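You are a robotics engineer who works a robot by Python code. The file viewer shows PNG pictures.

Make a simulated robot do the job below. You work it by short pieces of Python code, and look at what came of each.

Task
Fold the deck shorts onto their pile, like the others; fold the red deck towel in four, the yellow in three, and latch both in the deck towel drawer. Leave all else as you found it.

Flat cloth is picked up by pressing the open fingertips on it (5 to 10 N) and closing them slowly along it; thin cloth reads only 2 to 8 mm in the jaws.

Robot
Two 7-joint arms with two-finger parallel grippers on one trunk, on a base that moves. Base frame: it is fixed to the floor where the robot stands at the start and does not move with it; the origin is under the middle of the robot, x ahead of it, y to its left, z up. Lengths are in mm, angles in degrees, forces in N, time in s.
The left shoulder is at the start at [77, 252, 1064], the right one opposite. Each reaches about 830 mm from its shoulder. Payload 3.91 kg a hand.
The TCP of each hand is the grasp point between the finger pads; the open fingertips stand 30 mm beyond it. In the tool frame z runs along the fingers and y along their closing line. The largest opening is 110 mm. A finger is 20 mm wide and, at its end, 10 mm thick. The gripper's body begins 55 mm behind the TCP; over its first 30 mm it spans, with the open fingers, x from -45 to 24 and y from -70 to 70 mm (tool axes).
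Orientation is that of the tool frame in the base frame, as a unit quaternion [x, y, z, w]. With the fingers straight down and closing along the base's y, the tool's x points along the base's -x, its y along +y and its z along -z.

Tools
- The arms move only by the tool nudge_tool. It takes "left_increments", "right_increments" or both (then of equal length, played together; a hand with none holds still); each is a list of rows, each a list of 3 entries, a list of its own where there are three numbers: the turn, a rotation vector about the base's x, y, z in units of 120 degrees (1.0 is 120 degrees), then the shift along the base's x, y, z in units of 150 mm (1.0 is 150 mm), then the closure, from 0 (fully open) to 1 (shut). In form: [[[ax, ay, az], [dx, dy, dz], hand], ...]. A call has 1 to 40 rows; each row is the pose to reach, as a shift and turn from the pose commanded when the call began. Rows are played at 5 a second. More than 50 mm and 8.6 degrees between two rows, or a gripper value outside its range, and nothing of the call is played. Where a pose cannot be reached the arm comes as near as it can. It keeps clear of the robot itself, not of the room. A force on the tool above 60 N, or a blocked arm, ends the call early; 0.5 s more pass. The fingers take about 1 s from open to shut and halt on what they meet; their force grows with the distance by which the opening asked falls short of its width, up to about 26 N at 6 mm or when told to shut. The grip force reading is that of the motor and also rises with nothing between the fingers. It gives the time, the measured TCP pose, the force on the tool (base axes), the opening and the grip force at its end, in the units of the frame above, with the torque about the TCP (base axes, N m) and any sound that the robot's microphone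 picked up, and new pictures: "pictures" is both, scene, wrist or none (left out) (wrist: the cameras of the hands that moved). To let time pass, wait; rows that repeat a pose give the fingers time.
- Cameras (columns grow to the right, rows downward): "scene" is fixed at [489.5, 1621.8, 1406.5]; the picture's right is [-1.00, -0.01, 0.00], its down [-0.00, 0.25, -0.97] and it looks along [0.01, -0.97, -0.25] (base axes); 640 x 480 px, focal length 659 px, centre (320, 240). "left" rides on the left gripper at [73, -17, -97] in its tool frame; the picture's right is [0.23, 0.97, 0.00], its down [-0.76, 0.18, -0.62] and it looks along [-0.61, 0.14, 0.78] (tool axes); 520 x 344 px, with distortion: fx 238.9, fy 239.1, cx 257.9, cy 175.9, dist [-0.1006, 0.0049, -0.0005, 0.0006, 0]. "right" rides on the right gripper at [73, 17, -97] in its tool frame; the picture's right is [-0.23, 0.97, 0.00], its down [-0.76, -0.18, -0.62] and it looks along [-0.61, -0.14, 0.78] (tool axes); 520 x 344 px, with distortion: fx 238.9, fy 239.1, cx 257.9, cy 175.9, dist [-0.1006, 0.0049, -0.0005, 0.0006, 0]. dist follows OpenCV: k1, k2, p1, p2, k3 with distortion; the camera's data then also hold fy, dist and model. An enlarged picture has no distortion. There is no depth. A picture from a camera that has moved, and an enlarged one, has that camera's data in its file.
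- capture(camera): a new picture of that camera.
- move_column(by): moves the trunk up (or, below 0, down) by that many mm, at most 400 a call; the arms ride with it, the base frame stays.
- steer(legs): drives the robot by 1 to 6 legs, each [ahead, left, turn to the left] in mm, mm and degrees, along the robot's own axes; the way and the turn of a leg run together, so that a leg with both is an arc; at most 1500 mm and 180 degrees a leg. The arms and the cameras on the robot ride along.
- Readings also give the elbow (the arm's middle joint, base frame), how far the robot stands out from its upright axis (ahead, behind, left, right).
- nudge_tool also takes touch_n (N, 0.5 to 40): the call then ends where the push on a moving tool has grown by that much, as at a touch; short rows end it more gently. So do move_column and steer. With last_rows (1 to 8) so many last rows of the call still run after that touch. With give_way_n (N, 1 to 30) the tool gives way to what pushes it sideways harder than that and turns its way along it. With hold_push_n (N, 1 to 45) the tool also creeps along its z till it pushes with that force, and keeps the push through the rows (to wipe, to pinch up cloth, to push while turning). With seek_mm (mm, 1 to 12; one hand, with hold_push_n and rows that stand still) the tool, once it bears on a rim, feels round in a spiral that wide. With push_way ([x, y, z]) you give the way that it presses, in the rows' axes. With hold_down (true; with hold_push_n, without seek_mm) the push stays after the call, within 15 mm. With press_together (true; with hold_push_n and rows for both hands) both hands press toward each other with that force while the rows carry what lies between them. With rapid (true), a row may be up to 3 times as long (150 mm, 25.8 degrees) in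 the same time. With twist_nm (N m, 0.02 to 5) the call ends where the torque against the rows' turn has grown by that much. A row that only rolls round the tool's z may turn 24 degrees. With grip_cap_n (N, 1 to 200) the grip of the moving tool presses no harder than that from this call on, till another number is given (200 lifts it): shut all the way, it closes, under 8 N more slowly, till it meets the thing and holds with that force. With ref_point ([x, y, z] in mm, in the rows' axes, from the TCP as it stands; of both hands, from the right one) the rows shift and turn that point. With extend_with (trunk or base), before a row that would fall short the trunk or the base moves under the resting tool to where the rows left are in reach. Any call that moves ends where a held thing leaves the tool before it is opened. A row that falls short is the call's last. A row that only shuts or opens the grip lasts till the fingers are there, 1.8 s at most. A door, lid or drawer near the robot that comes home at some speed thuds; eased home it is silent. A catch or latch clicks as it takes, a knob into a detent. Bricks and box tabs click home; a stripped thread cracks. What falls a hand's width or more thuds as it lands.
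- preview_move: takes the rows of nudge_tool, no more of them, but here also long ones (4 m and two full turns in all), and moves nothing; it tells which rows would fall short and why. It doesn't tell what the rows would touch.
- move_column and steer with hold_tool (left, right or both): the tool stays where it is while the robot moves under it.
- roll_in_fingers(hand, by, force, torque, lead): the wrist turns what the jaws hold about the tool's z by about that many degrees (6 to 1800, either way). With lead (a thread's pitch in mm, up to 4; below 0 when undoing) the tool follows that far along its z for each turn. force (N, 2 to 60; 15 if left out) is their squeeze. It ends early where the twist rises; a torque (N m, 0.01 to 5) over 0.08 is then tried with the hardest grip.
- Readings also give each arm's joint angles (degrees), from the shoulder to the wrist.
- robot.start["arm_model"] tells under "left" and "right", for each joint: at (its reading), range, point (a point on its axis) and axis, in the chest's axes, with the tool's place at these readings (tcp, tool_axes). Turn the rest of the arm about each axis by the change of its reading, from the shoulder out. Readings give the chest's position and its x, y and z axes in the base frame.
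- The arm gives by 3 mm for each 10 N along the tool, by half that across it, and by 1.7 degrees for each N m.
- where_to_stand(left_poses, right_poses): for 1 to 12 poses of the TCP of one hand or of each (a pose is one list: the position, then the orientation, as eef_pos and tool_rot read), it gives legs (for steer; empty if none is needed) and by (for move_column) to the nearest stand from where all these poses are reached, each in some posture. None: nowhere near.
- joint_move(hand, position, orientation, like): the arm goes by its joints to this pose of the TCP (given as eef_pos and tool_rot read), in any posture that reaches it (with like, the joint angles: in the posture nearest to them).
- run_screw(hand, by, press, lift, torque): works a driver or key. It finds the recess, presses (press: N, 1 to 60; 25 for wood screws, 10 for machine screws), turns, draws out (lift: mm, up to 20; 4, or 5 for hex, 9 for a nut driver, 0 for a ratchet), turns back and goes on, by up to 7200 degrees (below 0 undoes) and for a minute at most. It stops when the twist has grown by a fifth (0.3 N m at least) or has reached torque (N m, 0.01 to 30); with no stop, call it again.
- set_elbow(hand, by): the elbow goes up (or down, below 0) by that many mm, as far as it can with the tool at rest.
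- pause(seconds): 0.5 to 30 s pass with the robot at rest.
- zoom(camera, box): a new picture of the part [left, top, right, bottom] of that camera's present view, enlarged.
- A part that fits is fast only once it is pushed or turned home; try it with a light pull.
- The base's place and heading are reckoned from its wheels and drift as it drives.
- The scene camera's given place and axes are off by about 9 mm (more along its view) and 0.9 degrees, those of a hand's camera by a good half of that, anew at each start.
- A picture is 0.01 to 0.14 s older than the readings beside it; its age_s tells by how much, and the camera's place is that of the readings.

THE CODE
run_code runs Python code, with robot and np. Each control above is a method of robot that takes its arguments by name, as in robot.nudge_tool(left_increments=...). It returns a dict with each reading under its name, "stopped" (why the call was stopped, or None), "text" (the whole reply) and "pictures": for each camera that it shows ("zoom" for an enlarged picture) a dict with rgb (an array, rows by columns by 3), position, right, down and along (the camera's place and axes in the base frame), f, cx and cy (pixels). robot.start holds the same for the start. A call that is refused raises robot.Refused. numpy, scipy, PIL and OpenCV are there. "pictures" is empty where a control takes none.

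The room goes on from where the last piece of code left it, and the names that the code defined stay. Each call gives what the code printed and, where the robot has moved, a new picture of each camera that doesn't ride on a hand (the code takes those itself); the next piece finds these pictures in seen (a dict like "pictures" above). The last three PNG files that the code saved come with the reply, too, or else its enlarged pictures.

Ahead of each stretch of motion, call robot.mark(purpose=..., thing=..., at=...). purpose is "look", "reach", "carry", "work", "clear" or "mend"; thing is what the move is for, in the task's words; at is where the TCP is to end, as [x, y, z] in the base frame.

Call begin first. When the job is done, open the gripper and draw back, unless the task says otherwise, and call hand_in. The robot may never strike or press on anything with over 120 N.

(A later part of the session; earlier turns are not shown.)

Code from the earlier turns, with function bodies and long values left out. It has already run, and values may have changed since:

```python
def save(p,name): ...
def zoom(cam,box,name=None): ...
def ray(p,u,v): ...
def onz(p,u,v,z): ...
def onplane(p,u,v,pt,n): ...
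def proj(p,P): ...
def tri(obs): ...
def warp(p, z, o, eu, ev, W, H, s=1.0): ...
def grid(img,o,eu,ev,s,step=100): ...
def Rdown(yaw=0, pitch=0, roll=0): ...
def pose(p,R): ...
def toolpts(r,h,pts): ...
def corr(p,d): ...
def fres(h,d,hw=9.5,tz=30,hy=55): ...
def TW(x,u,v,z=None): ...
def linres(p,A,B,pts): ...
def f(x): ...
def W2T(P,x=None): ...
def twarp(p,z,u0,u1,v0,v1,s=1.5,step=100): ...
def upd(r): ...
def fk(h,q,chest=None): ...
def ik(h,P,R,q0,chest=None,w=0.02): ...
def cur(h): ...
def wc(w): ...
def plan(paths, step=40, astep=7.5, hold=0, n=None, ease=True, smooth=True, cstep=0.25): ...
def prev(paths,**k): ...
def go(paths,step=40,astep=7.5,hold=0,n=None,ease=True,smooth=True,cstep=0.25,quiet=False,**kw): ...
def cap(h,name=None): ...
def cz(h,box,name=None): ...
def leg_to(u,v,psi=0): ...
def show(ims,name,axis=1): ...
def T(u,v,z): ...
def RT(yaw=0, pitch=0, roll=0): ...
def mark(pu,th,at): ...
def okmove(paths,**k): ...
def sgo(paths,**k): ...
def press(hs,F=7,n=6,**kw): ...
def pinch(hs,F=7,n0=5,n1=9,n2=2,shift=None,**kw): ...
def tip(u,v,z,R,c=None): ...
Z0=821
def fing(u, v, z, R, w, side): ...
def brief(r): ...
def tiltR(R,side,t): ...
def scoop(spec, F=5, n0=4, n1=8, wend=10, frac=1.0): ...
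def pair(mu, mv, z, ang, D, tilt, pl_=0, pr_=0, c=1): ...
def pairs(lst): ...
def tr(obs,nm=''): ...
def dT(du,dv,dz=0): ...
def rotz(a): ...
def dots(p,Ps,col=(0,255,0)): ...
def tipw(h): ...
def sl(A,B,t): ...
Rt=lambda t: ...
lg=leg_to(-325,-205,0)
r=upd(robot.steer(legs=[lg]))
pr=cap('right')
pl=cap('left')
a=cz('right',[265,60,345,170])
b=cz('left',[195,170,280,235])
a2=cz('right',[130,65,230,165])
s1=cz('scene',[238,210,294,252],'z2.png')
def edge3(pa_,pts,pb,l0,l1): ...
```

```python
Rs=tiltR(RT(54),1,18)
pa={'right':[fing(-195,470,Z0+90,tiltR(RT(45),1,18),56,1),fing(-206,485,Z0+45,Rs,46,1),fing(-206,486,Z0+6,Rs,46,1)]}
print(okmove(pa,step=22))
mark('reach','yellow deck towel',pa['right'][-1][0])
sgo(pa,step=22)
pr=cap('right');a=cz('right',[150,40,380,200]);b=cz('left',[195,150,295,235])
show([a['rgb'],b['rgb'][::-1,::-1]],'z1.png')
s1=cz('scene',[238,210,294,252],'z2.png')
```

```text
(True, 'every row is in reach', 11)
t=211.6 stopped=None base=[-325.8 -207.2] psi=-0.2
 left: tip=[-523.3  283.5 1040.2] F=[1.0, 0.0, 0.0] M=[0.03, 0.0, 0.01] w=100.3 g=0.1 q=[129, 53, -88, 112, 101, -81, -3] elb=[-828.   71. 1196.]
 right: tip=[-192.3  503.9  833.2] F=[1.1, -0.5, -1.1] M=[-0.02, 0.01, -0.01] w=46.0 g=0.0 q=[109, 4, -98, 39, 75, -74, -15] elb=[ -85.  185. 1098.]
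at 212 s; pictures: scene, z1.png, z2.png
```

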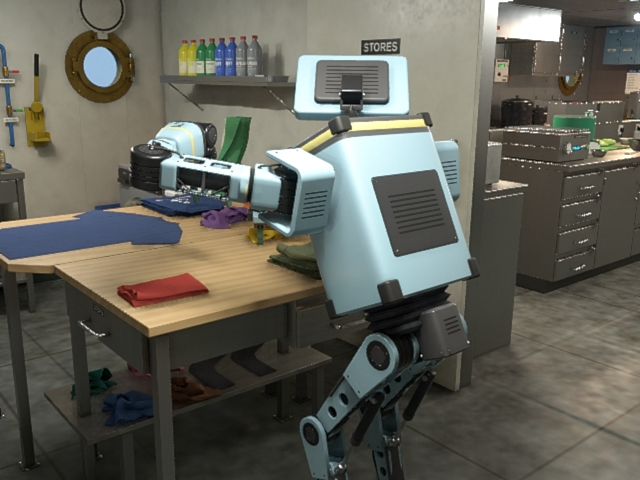

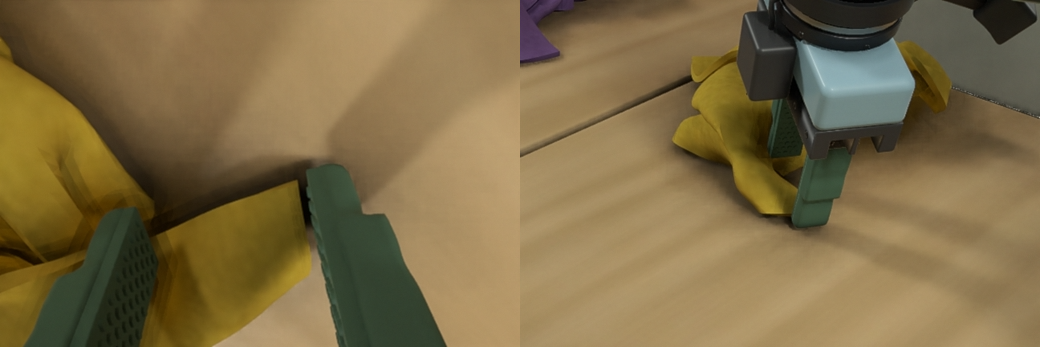

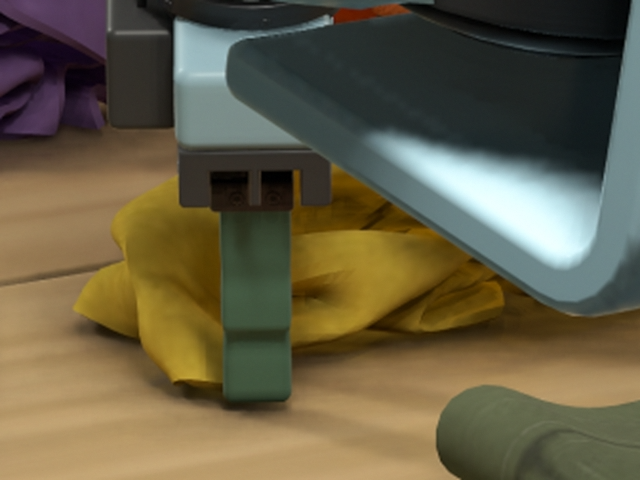

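```python
scoop({'right':1},F=4,n0=3,n1=7,wend=5,frac=0.6)
pr=cap('right');a=cz('right',[170,50,350,190]);b=cz('left',[195,150,295,235])
show([a['rgb'],b['rgb'][::-1,::-1]],'z1.png')
```

```text
t=219.0 stopped=None base=[-325.8 -207.2] psi=-0.2
 left: tip=[-523.5  283.1 1040.2] F=[0.5, -0.7, 0.1] M=[-0.02, 0.0, 0.01] w=100.3 g=0.0 q=[129, 53, -88, 112, 101, -81, -3] elb=[-828.   71. 1196.]
 right: tip=[-186.3  514.9  823.4] F=[0.6, 0.1, 3.8] M=[0.03, -0.04, -0.01] w=5.6 g=4.5 q=[108, 0, -97, 29, 75, -72, -21] elb=[-103.  182. 1090.]
at 219 s; pictures: scene, z1.png
```

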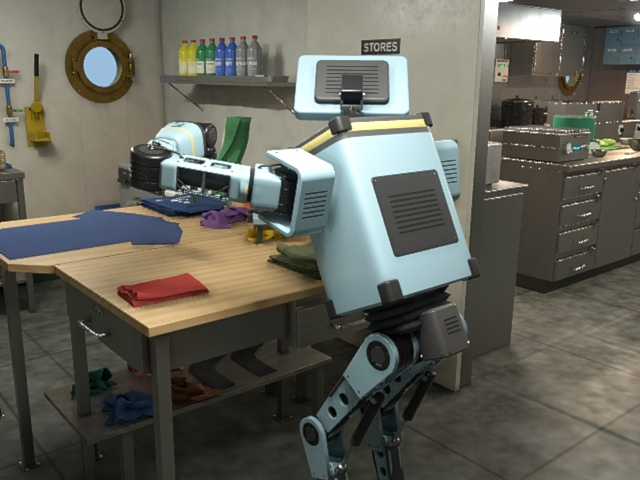

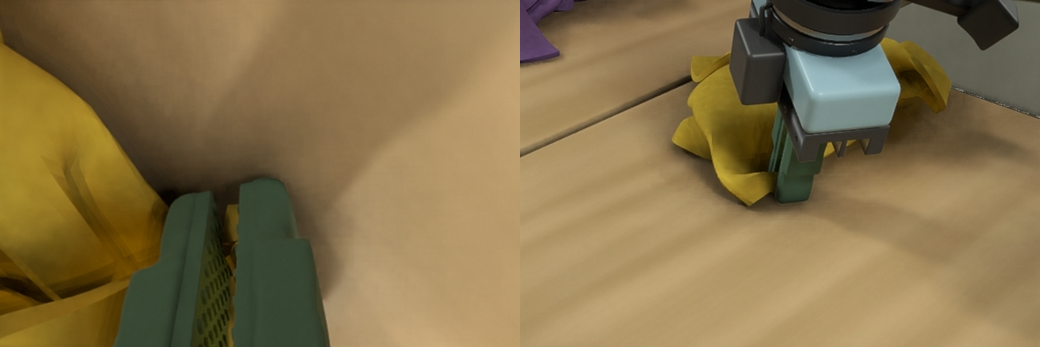

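```python
mark('carry','yellow deck towel',T(-330,360,1280))
sgo({'right':[tip(-188,510,Z0+50,tiltR(RT(54),1,20),1)]},n=6,grip_cap_n=200)
a=cz('right',[170,50,350,190]);b=cz('left',[195,150,295,235])
show([a['rgb'],b['rgb'][::-1,::-1]],'z1.png')
```

```text
t=220.7 stopped=None base=[-325.8 -207.2] psi=-0.2
 left: tip=[-523.5  283.7 1040. ] F=[-0.6, 0.6, -0.6] M=[0.03, 0.03, 0.01] w=100.3 g=0.1 q=[129, 53, -88, 112, 101, -81, -3] elb=[-828.   71. 1196.]
 right: tip=[-188.   509.5  869. ] F=[0.8, 0.4, -0.9] M=[-0.03, 0.02, 0.02] w=5.6 g=4.7 q=[112, 6, -96, 42, 73, -77, -14] elb=[ -71.  186. 1116.]
at 221 s; pictures: scene, z1.png
```

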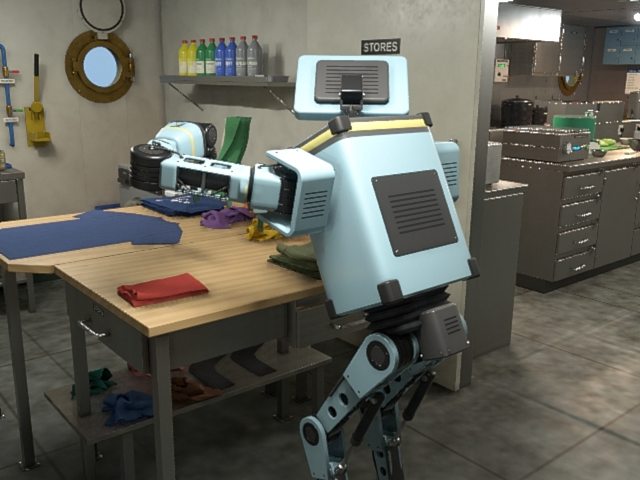

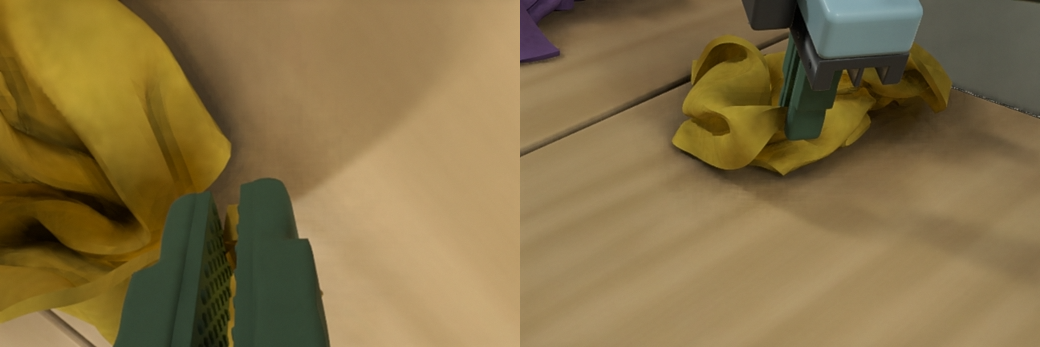

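```python
pa={'right':[tip(-200,490,960,RT(58,20,-8),1),tip(-270,440,1110,RT(70,26),1),tip(-370,380,1265,RT(85,36,8),1)],
    'left':[tip(-545,290,1030,RT(-70,10,-28),wc(80)),tip(-580,300,1005,RT(-80,8,-48),wc(70)),tip(-600,315,985,RT(-90,0,-64),wc(70))]}
print(okmove(pa,step=32))
sgo(pa,step=32,hold=3)
pr=cap('right');pl=cap('left')
a=cz('left',[150,20,400,250])
show([pl['rgb'][::-1,::-1],a['rgb'][::-1,::-1],pr['rgb']],'z1.png')
s1=cz('scene',[150,100,330,280],'z2.png')
```

```text
(True, 'every row is in reach', 16)
t=224.7 stopped=None base=[-325.8 -207.2] psi=-0.2
 left: tip=[-601.9  314.6  984.2] F=[0.4, -0.8, -0.5] M=[-0.01, 0.01, 0.05] w=70.5 g=0.1 q=[98, 65, -76, 84, 146, -72, -84] elb=[-870.   14. 1097.]
 right: tip=[-368.7  380.5 1265.6] F=[0.2, 0.0, -0.5] M=[0.02, 0.02, 0.03] w=5.2 g=3.5 q=[146, 3, -79, 68, 83, -92, -17] elb=[ -88.  141. 1316.]
at 226 s; pictures: scene, z1.png, z2.png
```

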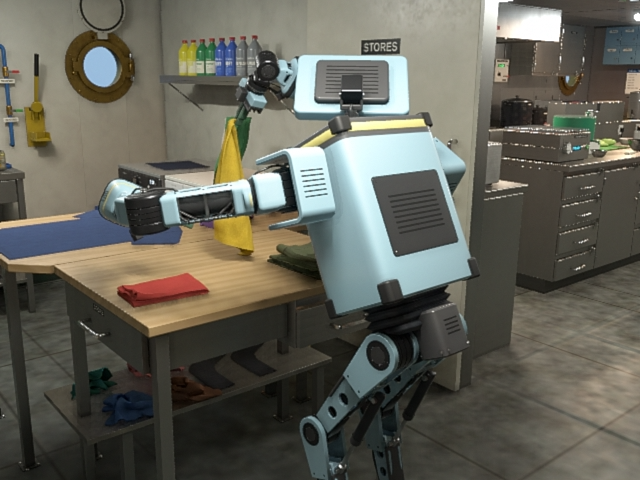

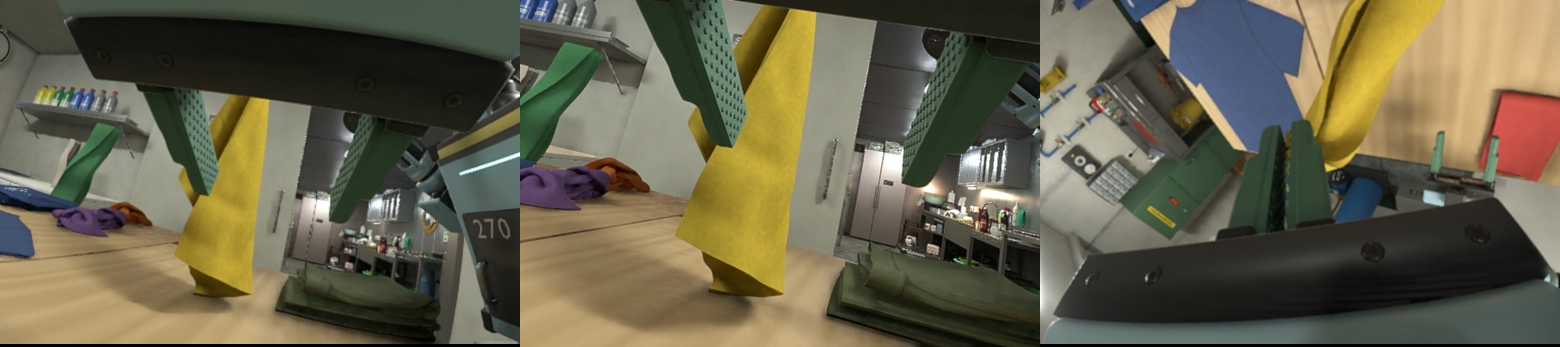

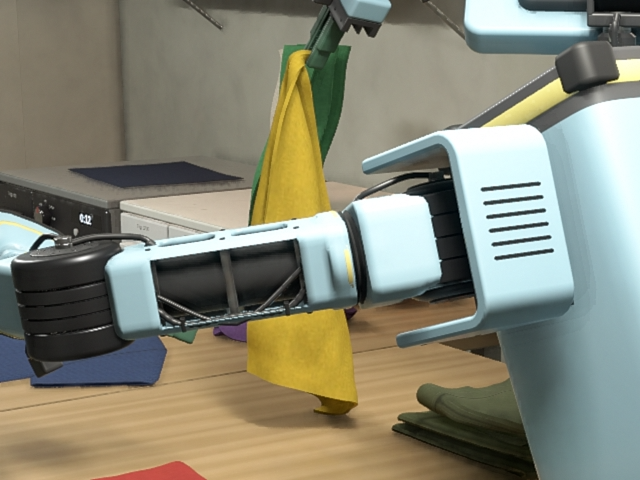

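```python
a=cz('left',[255,35,375,125]);a2=cz('left',[290,130,380,210]);b=cz('right',[220,0,420,180])
show([a['rgb'][::-1,::-1],a2['rgb'][::-1,::-1],b['rgb']],'z1.png')
s1=cz('scene',[205,210,275,262],'z2.png')
s2=cz('scene',[205,105,285,185],'z3.png')
```

```text
at 230 s; pictures: z1.png, z2.png, z3.png
```

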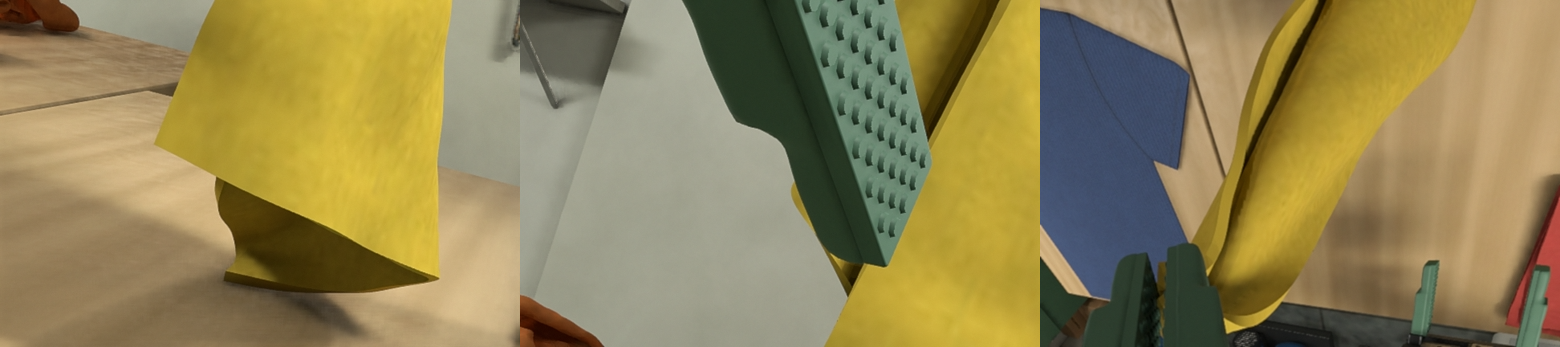

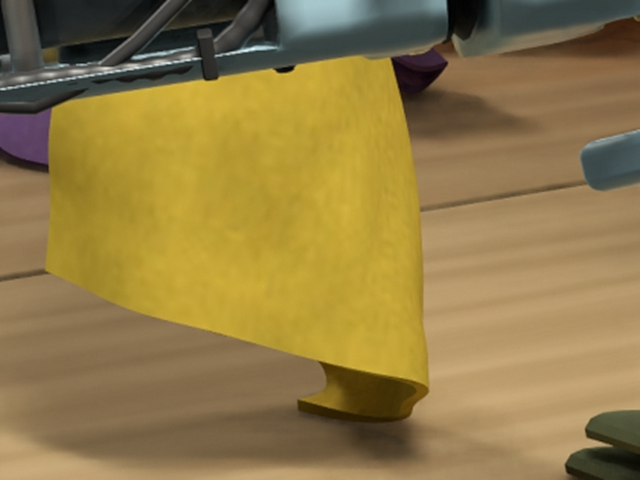

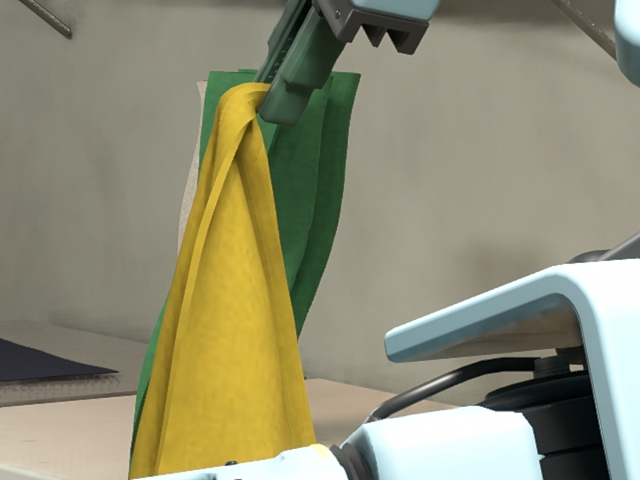

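```python
fl=lambda u,v:(519-u,346-v)
B=tr([(a,*fl(155,145)),(s1,47,271)],'B');D=tr([(a,*fl(224,277)),(s1,298,404)],'D');Fo=tr([(a,*fl(438,277)),(s1,428,388)],'fold')
A=W2T(tipw('right'));print(A,np.linalg.norm(B-A),np.linalg.norm(D-A),np.linalg.norm(B-Fo)+np.linalg.norm(D-Fo))
print('tips in scene',proj(s2,tipw('right')))
print('T ray',[W2T(onplane(a2,*fl(793-520,187),T(u,0,0),dT(1,0))) for u in(-420,-380,-340)])
```

```text
B [-467.1  422.5  896.7] [4.5, 4.5]
D [-364.2  422.1  829.1] [2.6, 2.6]
fold [-367.3  331.6  853.7] [1.3, 1.3]
[-368.7  380.5 1265.6] 384.0951905019086 438.510234589596 235.52161033284614
tips in scene [[294.6 102.1]]
T ray [array([-420. ,  455.6, 1002.8]), array([-380. ,  474.7, 1006.9]), array([-340. ,  493.7, 1011. ])]
at 230 s; pictures: none, as the robot has not moved
```

```python
Rnow=cur('right')[1]
Rn=rotz(88)*RT(85,28,8)
pa={'right':[tip(-372,365,1272,sl(Rnow,Rn,.5),1),tip(-375,350,1275,Rn,1)]}
print(okmove(pa,astep=5))
mark('work','yellow deck towel',pa['right'][-1][0])
sgo(pa,astep=5,hold=3)
pr=cap('right');pl=cap('left')
a=cz('left',[150,20,400,250])
show([pl['rgb'][::-1,::-1],a['rgb'][::-1,::-1],pr['rgb']],'z1.png')
s1=cz('scene',[150,100,330,280],'z2.png')
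```

```text
(True, 'every row is in reach', 20)
t=235.0 stopped=None base=[-325.8 -207.2] psi=-0.2
 left: tip=[-602.   314.7  984.1] F=[-0.1, -0.3, -0.4] M=[0.0, -0.02, -0.01] w=70.5 g=0.1 q=[98, 65, -76, 84, 146, -72, -84] elb=[-869.   15. 1099.]
 right: tip=[-376.8  350.3 1274.5] F=[-0.6, 0.3, 0.6] M=[0.01, 0.02, -0.02] w=5.2 g=4.0 q=[143, -9, -62, 21, 107, -109, -124] elb=[-152.  135. 1303.]
at 236 s; pictures: scene, z1.png, z2.png
```

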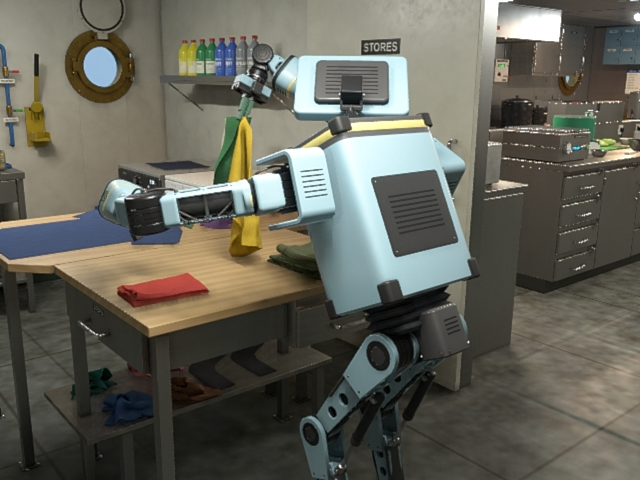

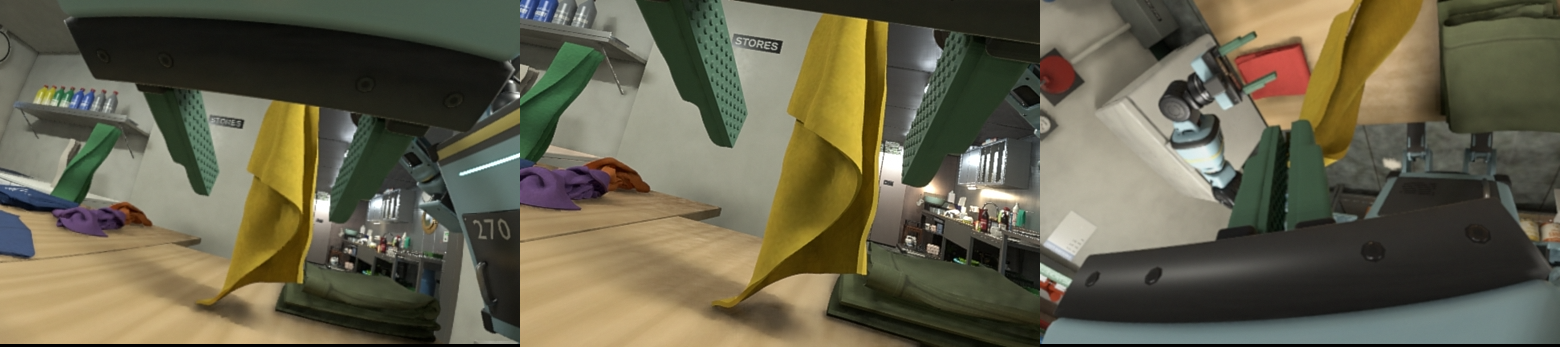

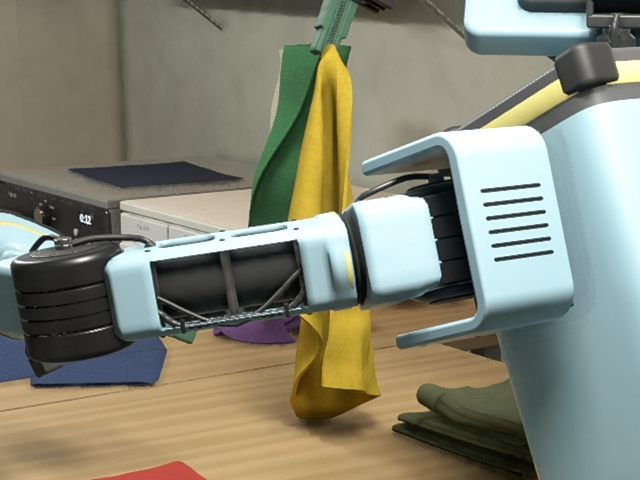

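```python
a=cz('left',[195,120,305,215]);b=cz('right',[235,20,385,170])
show([a['rgb'][::-1,::-1],b['rgb']],'z1.png')
s1=cz('scene',[215,150,275,260],'z2.png')
```

```text
at 237 s; pictures: z1.png, z2.png
```

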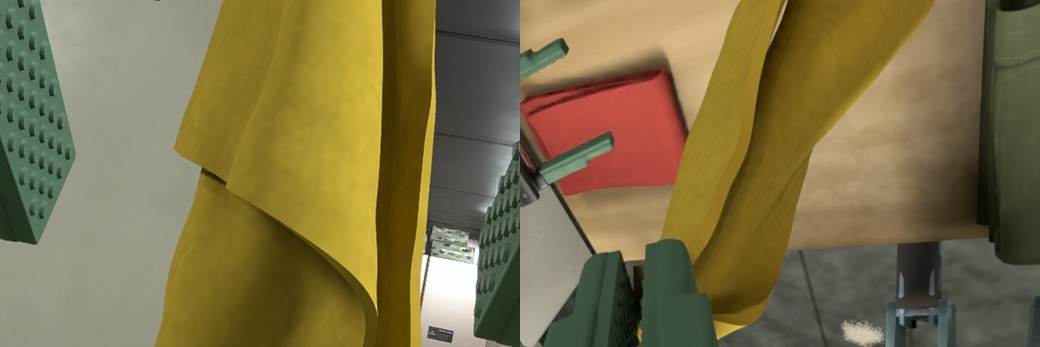

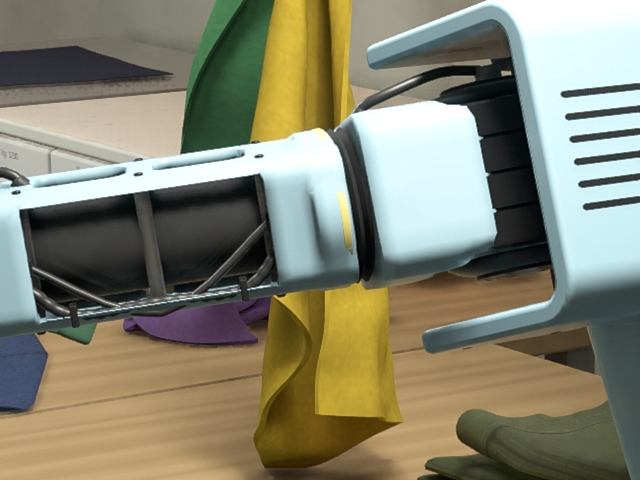

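```python
a=cz('left',[180,35,290,125]);
B0=tr([(pl,519-304,343-283),(s1,316,413)],'B')
show([a['rgb'][::-1,::-1]],'z2.png')
Rn2=rotz(80)*RT(85,33,8)
Bp=B0+[0,8,72]
Rg=rotz(-75)*RT(0,86); zt=Rg.apply([0,0,1])
pa={'right':[tip(-375,350,1347,Rn2,1)],'left':[(T(*Bp)-zt*(75+30)+[0,0,15],Rg,wc(44))]}
print(okmove(pa,astep=6))
```

```text
B [-438.2  266.9  902.7] [0.9, 0.9]
(False, "right hand would fall short: row 2, 3, 4, 5, 6 (row 2: the arm would meet the robot's body; short by 14.0 mm and 2.0 degrees; the last pose is in reach with the trunk moved by 50.0 mm; with extend_with the robot looks for a place from which the rows are in reach)", 6)
at 237 s; pictures: scene, z2.png
```

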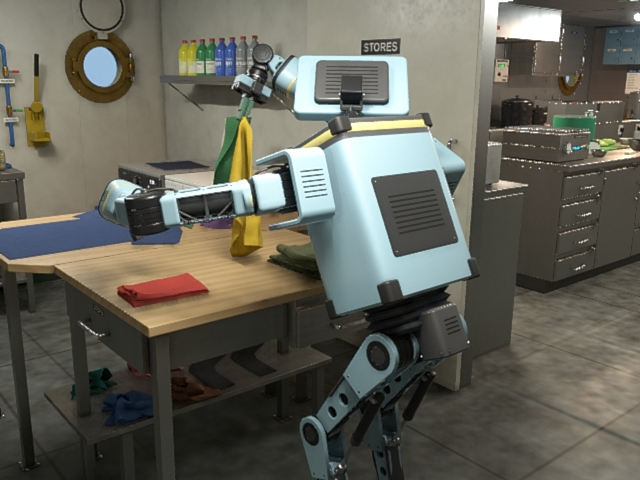

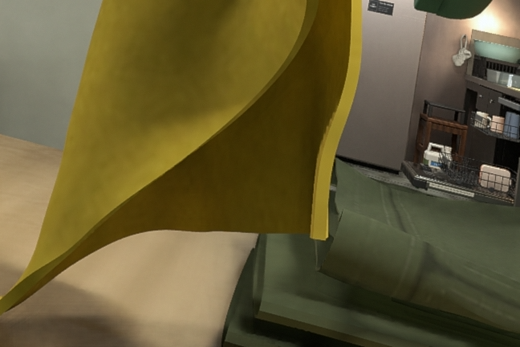

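```python
Rn2=rotz(86)*RT(85,33,8)
Bp=B0+[15,2,30]
Rg=rotz(-85)*RT(180,87); zt=Rg.apply([0,0,1])
Rl0=cur('left')[1]
print(np.degrees((Rg*Rl0.inv()).magnitude()))
Rmid=rotz(-87)*RT(90,75)
pa={'right':[tip(-367,348,1292,sl(cur('right')[1],Rn2,.5),1),tip(-360,347,1305,Rn2,1)],'left':[tip(-575,290,985,Rmid,wc(60)),(T(*Bp)-zt*(70+30)+[0,0,15],Rg,wc(44))]}
print(okmove(pa,astep=8))
Rmid2=rotz(-87)*RT(-90,75)
pb={'right':pa['right'],'left':[tip(-575,290,985,Rmid2,wc(60)),pa['left'][1]]}
print(okmove(pb,astep=8))
```

```text
178.99437999011897
(False, 'left hand would fall short: row 25 (row 25: joint 7 at its end (1 is at the shoulder); short by 1.0 mm and 63.0 degrees; another posture of the arm reaches the last pose; with extend_with the robot looks for a place from which the rows are in reach)', 25)
(False, 'left hand would fall short: row 17, 18, 19, 20, 21, 22, 23, 24, 25 (row 17: joint 6, 7 at its end (1 is at the shoulder); short by 7.0 mm and 8.0 degrees; another posture of the arm reaches the last pose; with extend_with the robot looks for a place from which the rows are in reach)', 25)
at 237 s; pictures: scene
```

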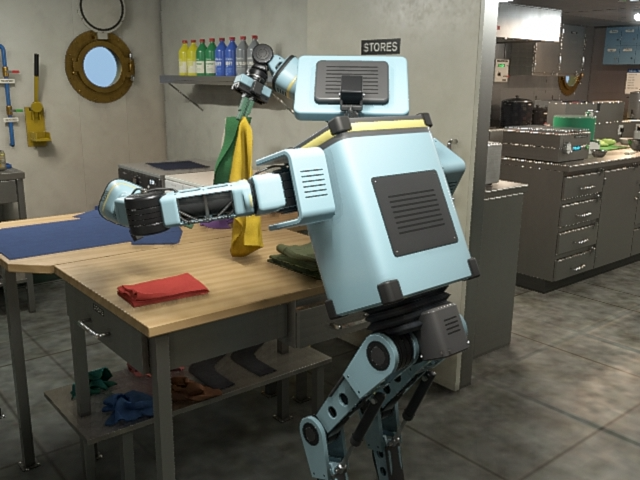

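```python
for az,pit in((-85,87),(-70,85),(-60,85),(-60,75),(-70,72)):
  for yaw in (180,0):
    Rg=rotz(az)*RT(yaw,pit); zt=Rg.apply([0,0,1])
    out=[]
    for q0 in ([98,65,-76,84,146,-72,-84+(170 if yaw else 0)],[70,55,-50,110,60,-40,0]):
        q,e,an=ik('left',T(*Bp)+zt*(25-30)+[0,0,15],Rg,q0); out.append((np.round(q).astype(int).tolist(),round(e),np.round(W2T(fk('left',q)[2][3])).tolist()))
    print(az,pit,yaw,out)
    Rm=rotz((az-90)/2)*RT(yaw/2,72)
    pa={'right':[tip(-367,348,1292,sl(cur('right')[1],Rn2,.5),1),tip(-360,347,1305,Rn2,1),tip(-360,347,1305,Rn2,1)],'left':[tip(-560,270,985,Rm,wc(60)),(T(*Bp)-zt*(70+30)+[0,0,15],Rg,wc(44)),(T(*Bp)+zt*(25-30)+[0,0,15],Rg,wc(44))]}
    print('   ',okmove(pa,astep=8)[1][:170])
```

```text
-85 87 180 [([76, 53, -71, 104, 159, -36, 82], 0, [-827.0, 32.0, 1010.0]), ([62, 48, -51, 104, 139, -42, 97], 0, [-810.0, 11.0, 961.0])]
    left hand would fall short: row 24, 25, 26, 27 (row 24: joint 7 at its end (1 is at the shoulder); short by 2.0 mm and 64.0 degrees; another posture of the arm reaches th
-85 87 0 [([74, 52, -68, 104, 157, -37, -96], 0, [-826.0, 29.0, 1004.0]), ([46, 31, -22, 104, 112, -60, -66], 0, [-740.0, -21.0, 880.0])]
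    every row is in reach
-70 85 180 [([72, 57, -69, 115, 154, -14, 86], 0, [-842.0, 9.0, 1009.0]), ([65, 55, -60, 115, 137, -17, 101], 0, [-836.0, -2.0, 988.0])]
    left hand would fall short: row 25, 26, 27, 28 (row 25: joint 7 at its end (1 is at the shoulder); short by 2.0 mm and 51.0 degrees; another posture of the arm reaches th
-70 85 0 [([70, 56, -67, 115, 150, -15, -90], 0, [-841.0, 7.0, 1005.0]), ([42, 39, -28, 115, 101, -38, -54], 0, [-776.0, -45.0, 895.0])]
    every row is in reach
-60 85 180 [([70, 58, -70, 121, 150, 1, 90], 0, [-845.0, 1.0, 1006.0]), ([70, 58, -70, 121, -30, -1, -90], 0, [-845.0, 1.0, 1007.0])]
    left hand would fall short: row 24 (row 24: joint 7 at its end (1 is at the shoulder); short by 2.0 mm and 41.0 degrees; another posture of the arm reaches the last pose;
-60 85 0 [([70, 58, -70, 121, 145, 1, -85], 0, [-845.0, 1.0, 1007.0]), ([67, 57, -66, 121, 61, -2, -3], 0, [-843.0, -4.0, 998.0])]
    every row is in reach
-60 75 180 [([100, 59, -100, 124, 162, 8, 89], 0, [-850.0, 41.0, 1086.0]), ([36, 25, -15, 124, 67, -55, 151], 0, [-715.0, -64.0, 851.0])]
    left hand would fall short: row 24 (row 24: joint 7 at its end (1 is at the shoulder); short by 1.0 mm and 31.0 degrees; another posture of the arm reaches the last pose;
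-60 75 0 [([101, 59, -102, 124, 158, 8, -87], 0, [-850.0, 42.0, 1089.0]), ([61, 54, -53, 124, 64, -22, -5], 0, [-833.0, -9.0, 977.0])]
    every row is in reach
-70 72 180 [([106, 58, -103, 119, 149, -6, 103], 0, [-847.0, 50.0, 1103.0]), ([60, 51, -47, 119, 91, -33, 147], 0, [-823.0, -2.0, 968.0])]
    left hand would fall short: row 24, 25, 26, 27, 28 (row 24: joint 7 at its end (1 is at the shoulder); short by 2.0 mm and 48.0 degrees; another posture of the arm reache
-70 72 0 [([105, 58, -102, 119, 143, -7, -71], 0, [-847.0, 48.0, 1099.0]), ([59, 50, -45, 119, 91, -35, -33], 0, [-820.0, -4.0, 962.0])]
    every row is in reach
at 237 s; pictures: scene
```

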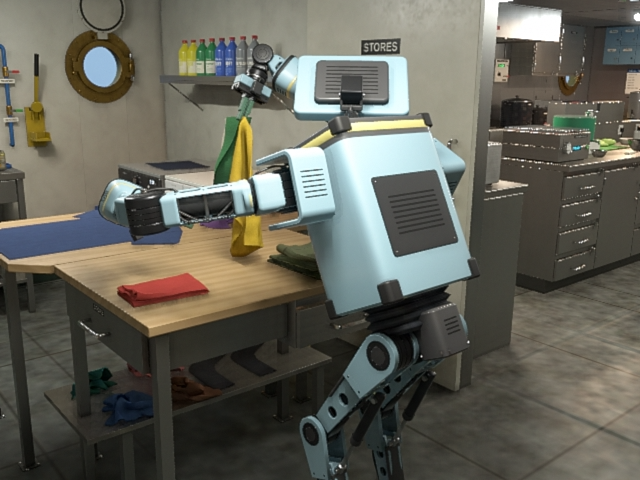

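```python
Rg=rotz(-80)*RT(0,86); zt=Rg.apply([0,0,1])
pa={'right':[tip(-360,347,1308,Rn2,1)],'left':[(T(*Bp)-zt*(70+30)+[0,0,22],Rg,wc(44))]}
mark('reach','yellow deck towel',pa['left'][-1][0])
sgo(pa,astep=4,step=25,hold=3)
pr=cap('right');pl=cap('left')
a=cz('left',[170,20,370,200])
show([pl['rgb'][::-1,::-1],a['rgb'][::-1,::-1]],'z1.png')
s1=cz('scene',[190,190,280,270],'z2.png')
```

```text
t=239.4 stopped=None base=[-325.8 -207.2] psi=-0.2
 left: tip=[-492.   256.6  960.1] F=[-1.1, 0.1, 0.4] M=[0.01, -0.02, -0.04] w=44.0 g=0.1 q=[60, 65, -52, 108, 157, -43, -95] elb=[-871.  -40. 1021.]
 right: tip=[-358.1  347.5 1310.5] F=[0.5, 0.2, -0.3] M=[0.01, -0.02, 0.0] w=5.2 g=3.9 q=[144, -5, -59, 23, 109, -109, -121] elb=[-130.  136. 1315.]
at 240 s; pictures: scene, z1.png, z2.png
```

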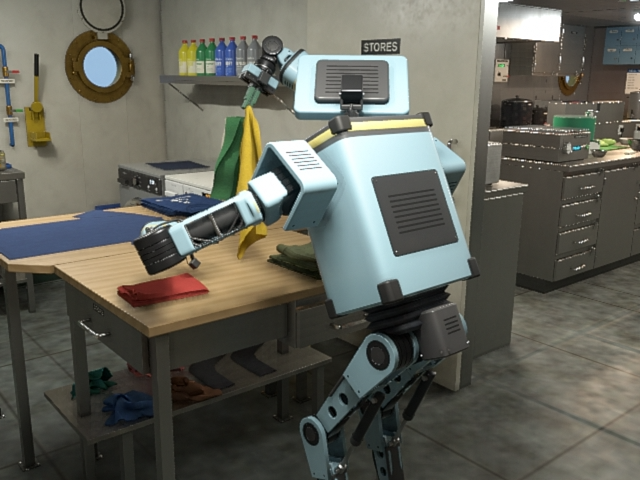

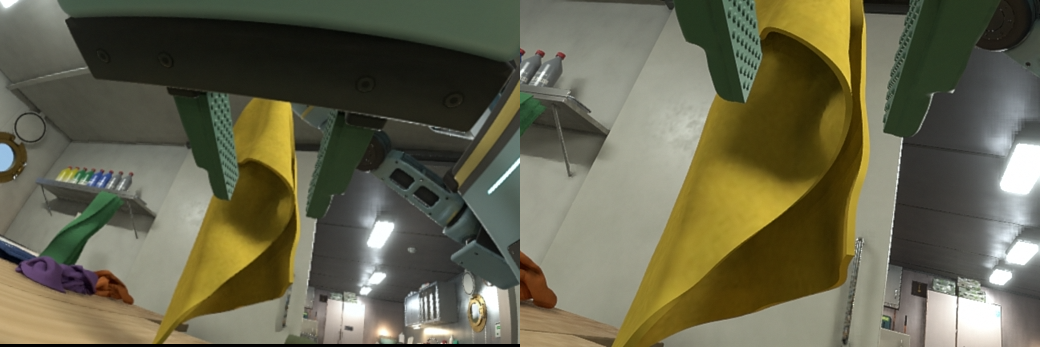

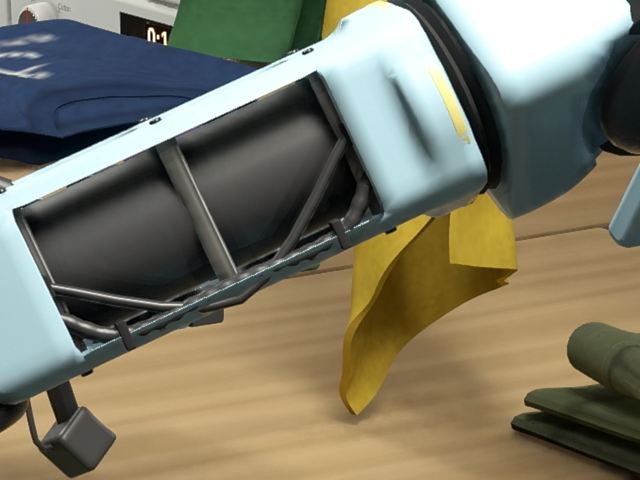

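```python
ob1=(a,*fl(326,255))
B1=tr([ob1,(s1,450,264)],'B')
G=T(*B1)-zt*10+[0,0,16]
sgo({'left':[(G-30*zt,Rg,wc(40))]},step=22,hold=1)
a3=cz('left',[200,70,340,200]); s1=cz('scene',[220,205,280,250],'z2.png')
show([dots(a3,[T(*B1)])[::-1,::-1]],'z1.png')
```

```text
B [-399.4  253.3  930.6] [2.0, 2.0]
t=245.8 stopped=None base=[-325.8 -207.2] psi=-0.2
 left: tip=[-407.2  251.2  948.9] F=[0.3, 0.1, -0.2] M=[-0.03, -0.01, 0.01] w=40.9 g=0.2 q=[59, 54, -52, 112, 139, -33, -82] elb=[-832.  -12.  974.]
 right: tip=[-358.1  347.4 1310.5] F=[-0.1, 0.1, -0.8] M=[-0.02, 0.01, 0.0] w=5.2 g=3.6 q=[145, -6, -59, 23, 109, -109, -121] elb=[-133.  136. 1315.]
at 246 s; pictures: scene, z2.png, z1.png
```

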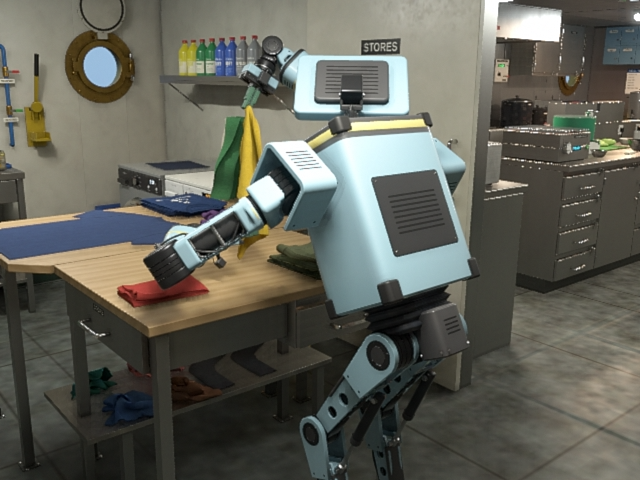

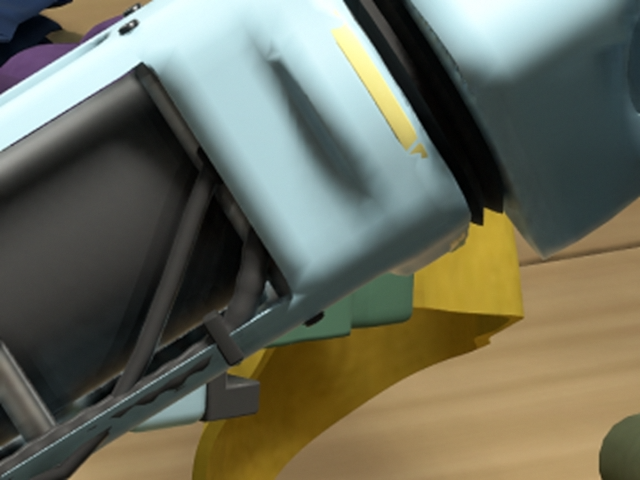

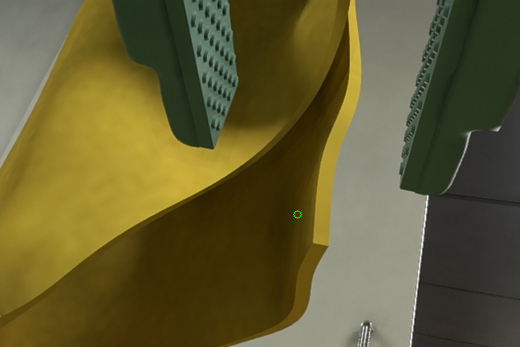

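```python
B2=tr([ob1,(a3,*fl(320,245))],'B')
G=T(*B2)+zt*24+[0,0,15]
sgo({'left':[(G-30*zt,Rg,wc(32))]},n=5,quiet=True)
a4=cz('left',[200,70,340,200])
show([a4['rgb'][::-1,::-1]],'z1.png');brief({'text':''})
```

```text
B [-363.7  255.9  935.4] [1.7, 1.7]
t=None stopped=None base=[-325.8 -207.2] psi=-0.2
 left: tip=[-340.3  260.8  946.7] F=[-0.1, 0.3, 0.4] M=[-0.02, 0.0, 0.0] w=32.0 g=0.0 q=[68, 46, -62, 111, 130, -24, -74] elb=[-801.   29.  964.]
 right: tip=[-358.1  347.4 1310.4] F=[0.2, 0.9, -0.5] M=[-0.05, 0.05, -0.01] w=5.2 g=3.2 q=[145, -5, -59, 23, 109, -109, -121] elb=[-133.  136. 1315.]
at 248 s; pictures: scene, z1.png
```

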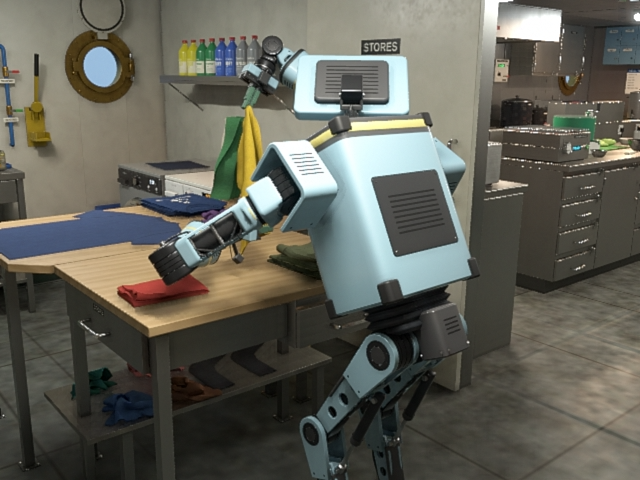

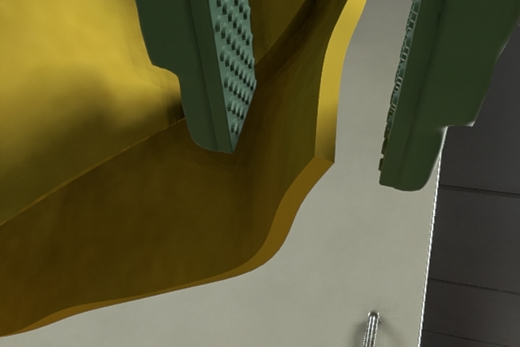

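```python
B3=tr([ob1,(a3,*fl(320,245)),(a4,*fl(325,160))],'B')
p,R=cur('left'); print('corner in tool frame',R.inv().apply(T(*B3)-p))
sgo({'left':[(p+zt*2+[0,0,-1],Rg,1)]},n=3,hold=2)
a5=cz('left',[200,70,340,200])
show([a5['rgb'][::-1,::-1]],'z1.png')
```

```text
B [-340.8  258.7  940.4] [2.8, 3.0, 2.5]
corner in tool frame [ 6.3 -1.9 29.6]
t=250.1 stopped=None base=[-325.8 -207.2] psi=-0.2
 left: tip=[-337.3  261.2  945.3] F=[-0.5, -0.4, -0.6] M=[0.03, 0.01, -0.01] w=3.8 g=9.4 q=[67, 45, -61, 111, 131, -25, -75] elb=[-797.   30.  960.]
 right: tip=[-358.1  347.5 1310.4] F=[-0.1, 0.2, -0.7] M=[0.02, -0.02, 0.0] w=5.2 g=3.6 q=[145, -5, -59, 23, 109, -109, -121] elb=[-133.  136. 1315.]
at 250 s; pictures: scene, z1.png
```

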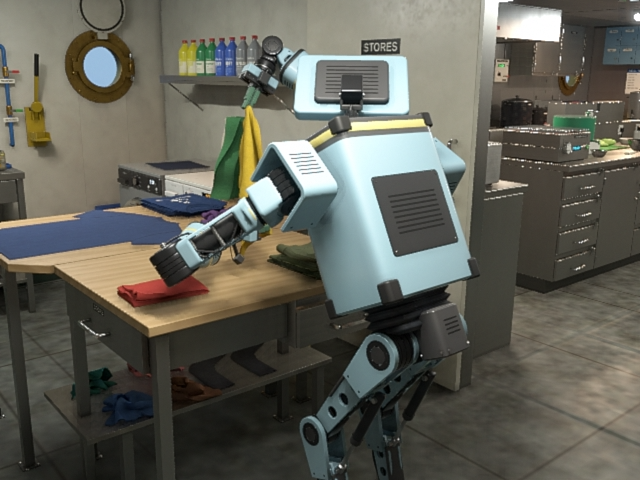

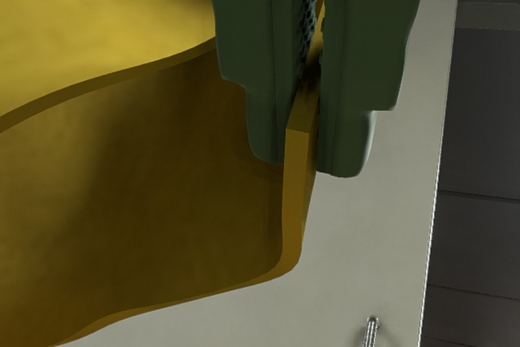

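```python
Rl0=cur('left')[1];Rr0=cur('right')[1]
RL1=RT(-85,10,-35);RR1=RT(130,15,35)
pa={'left':[tip(-420,300,1030,sl(Rl0,RL1,.45),1),tip(-470,375,1170,RL1,1)],
    'right':[tip(-320,380,1255,sl(Rr0,RR1,.5),1),tip(-300,410,1140,RR1,1)]}
print(okmove(pa,astep=6,step=30))
mark('work','yellow deck towel',pa['left'][-1][0])
sgo(pa,astep=6,step=30)
pr=cap('right');pl=cap('left')
show([pl['rgb'],pr['rgb']],'z1.png')
s1=cz('scene',[150,120,330,280],'z2.png')
```

```text
(True, 'every row is in reach', 12)
t=256.3 stopped=None base=[-325.8 -207.2] psi=-0.2
 left: tip=[-470.1  374.8 1170.2] F=[-1.1, 0.1, 0.0] M=[0.0, -0.01, 0.0] w=3.8 g=9.4 q=[130, 40, -76, 82, 114, -81, -35] elb=[-769.  114. 1218.]
 right: tip=[-300.5  408.6 1138.9] F=[-0.1, -0.2, 0.0] M=[-0.04, 0.03, 0.0] w=5.2 g=3.6 q=[121, 24, -67, 78, 96, -78, -70] elb=[  33.  170. 1181.]
at 257 s; pictures: scene, z1.png, z2.png
```

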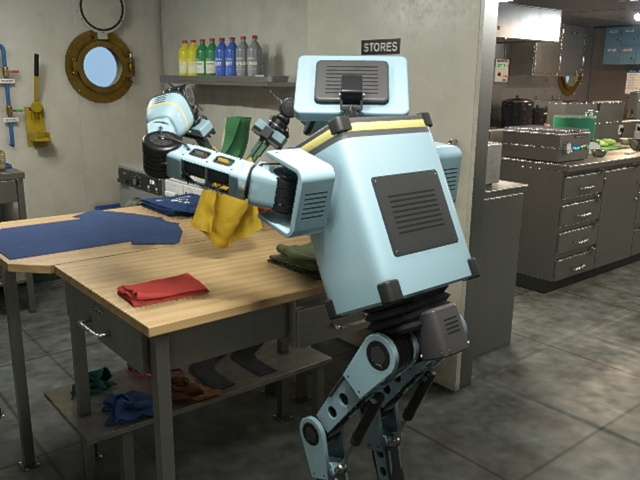

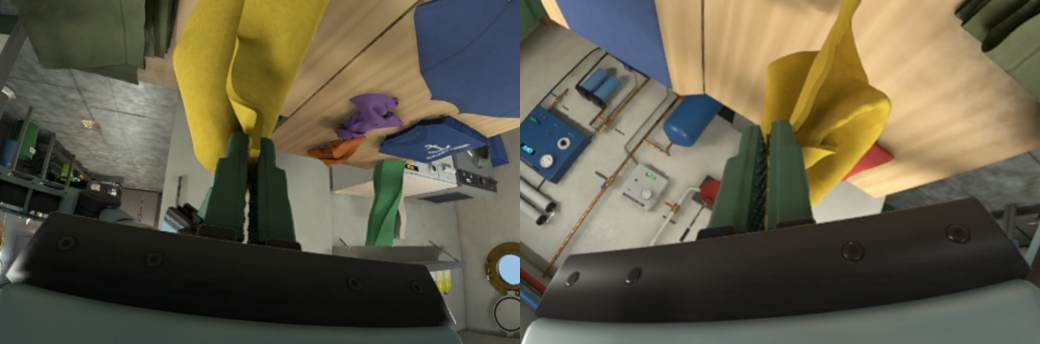

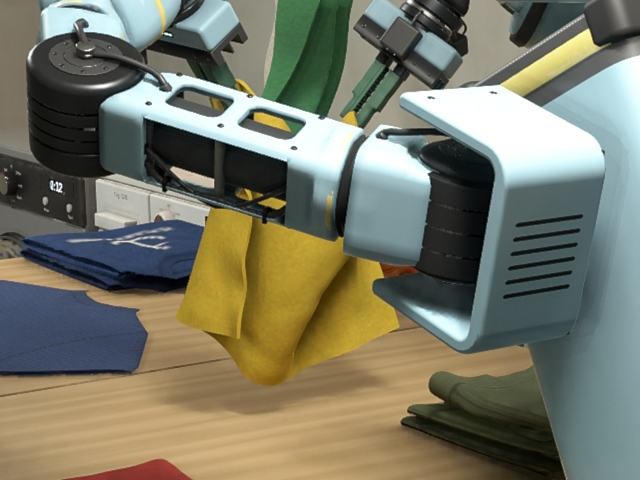

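```python
Rr0=cur('right')[1]; RRv=rotz(72)*RT(0,80)
pa={'left':[tip(-470,375,1180,RT(-78,10,-35),1),tip(-480,375,1260,RT(0,15,-40),1),tip(-490,370,1305,RT(85,15,-45),1)],
    'right':[tip(-285,405,1145,RT(128,15,38),wc(40)),tip(-235,360,1100,sl(Rr0,RRv,.55),wc(50)),tip(-270,300,1060,RRv,wc(50))]}
print(okmove(pa,astep=8))
```

```text
(True, 'every row is in reach', 24)
at 261 s; pictures: scene
```

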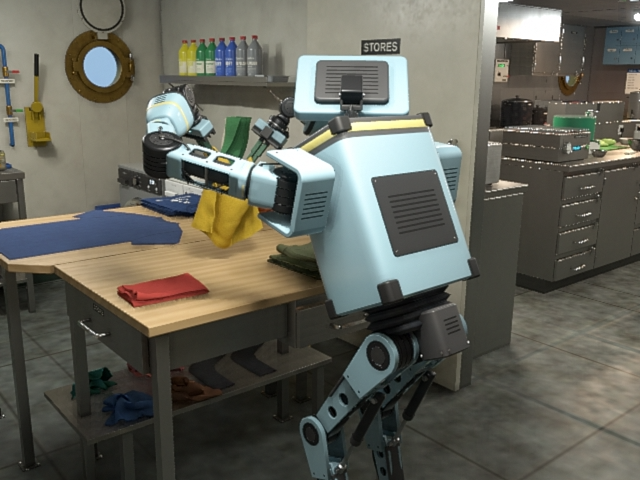

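```python
sgo(pa,astep=8,cstep=.12,hold=3)
pr=cap('right');pl=cap('left')
a=cz('right',[130,0,400,230])
show([pr['rgb'][::-1,::-1],a['rgb'][::-1,::-1],pl['rgb']],'z1.png')
s1=cz('scene',[130,90,330,280],'z2.png')
```

```text
t=266.6 stopped=None base=[-325.8 -207.2] psi=-0.2
 left: tip=[-491.4  371.8 1306.2] F=[-0.1, -0.8, -0.2] M=[-0.05, -0.01, -0.05] w=3.7 g=9.5 q=[151, 40, -91, 70, 134, -78, 130] elb=[-773.   78. 1299.]
 right: tip=[-269.8  299.8 1059.7] F=[-0.2, 0.5, -1.2] M=[0.01, -0.02, -0.01] w=49.9 g=0.2 q=[84, 53, -59, 118, 108, -26, -32] elb=[ 176.   46. 1039.]
at 268 s; pictures: scene, z1.png, z2.png
```

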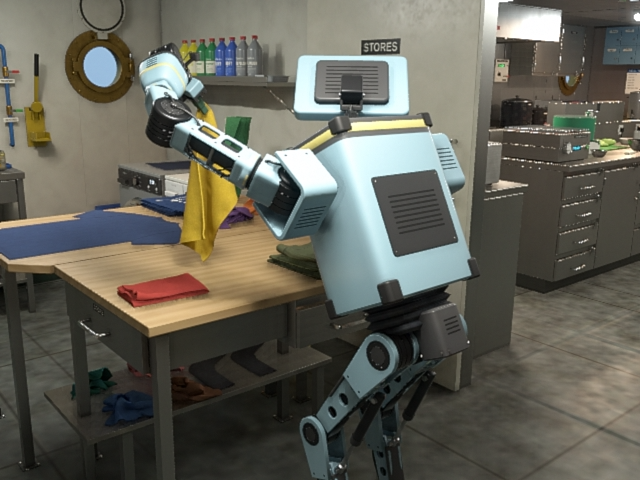

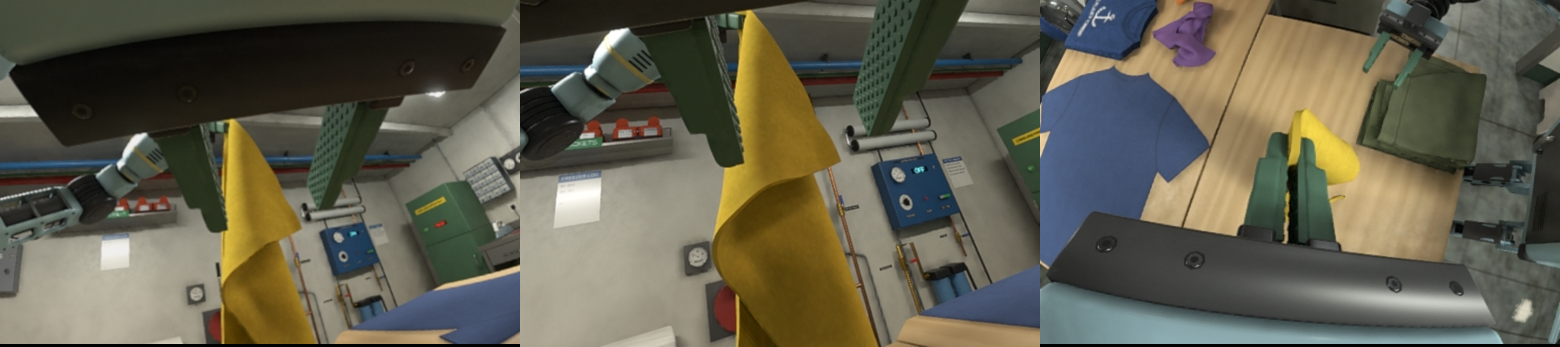

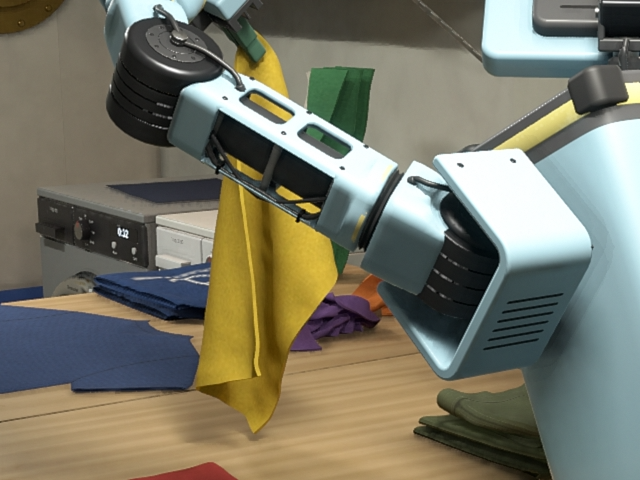

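```python
b=cz('left',[220,85,340,215]);a=cz('right',[190,50,320,160])
show([a['rgb'][::-1,::-1],b['rgb']],'z1.png')
```

```text
at 272 s; pictures: z1.png
```

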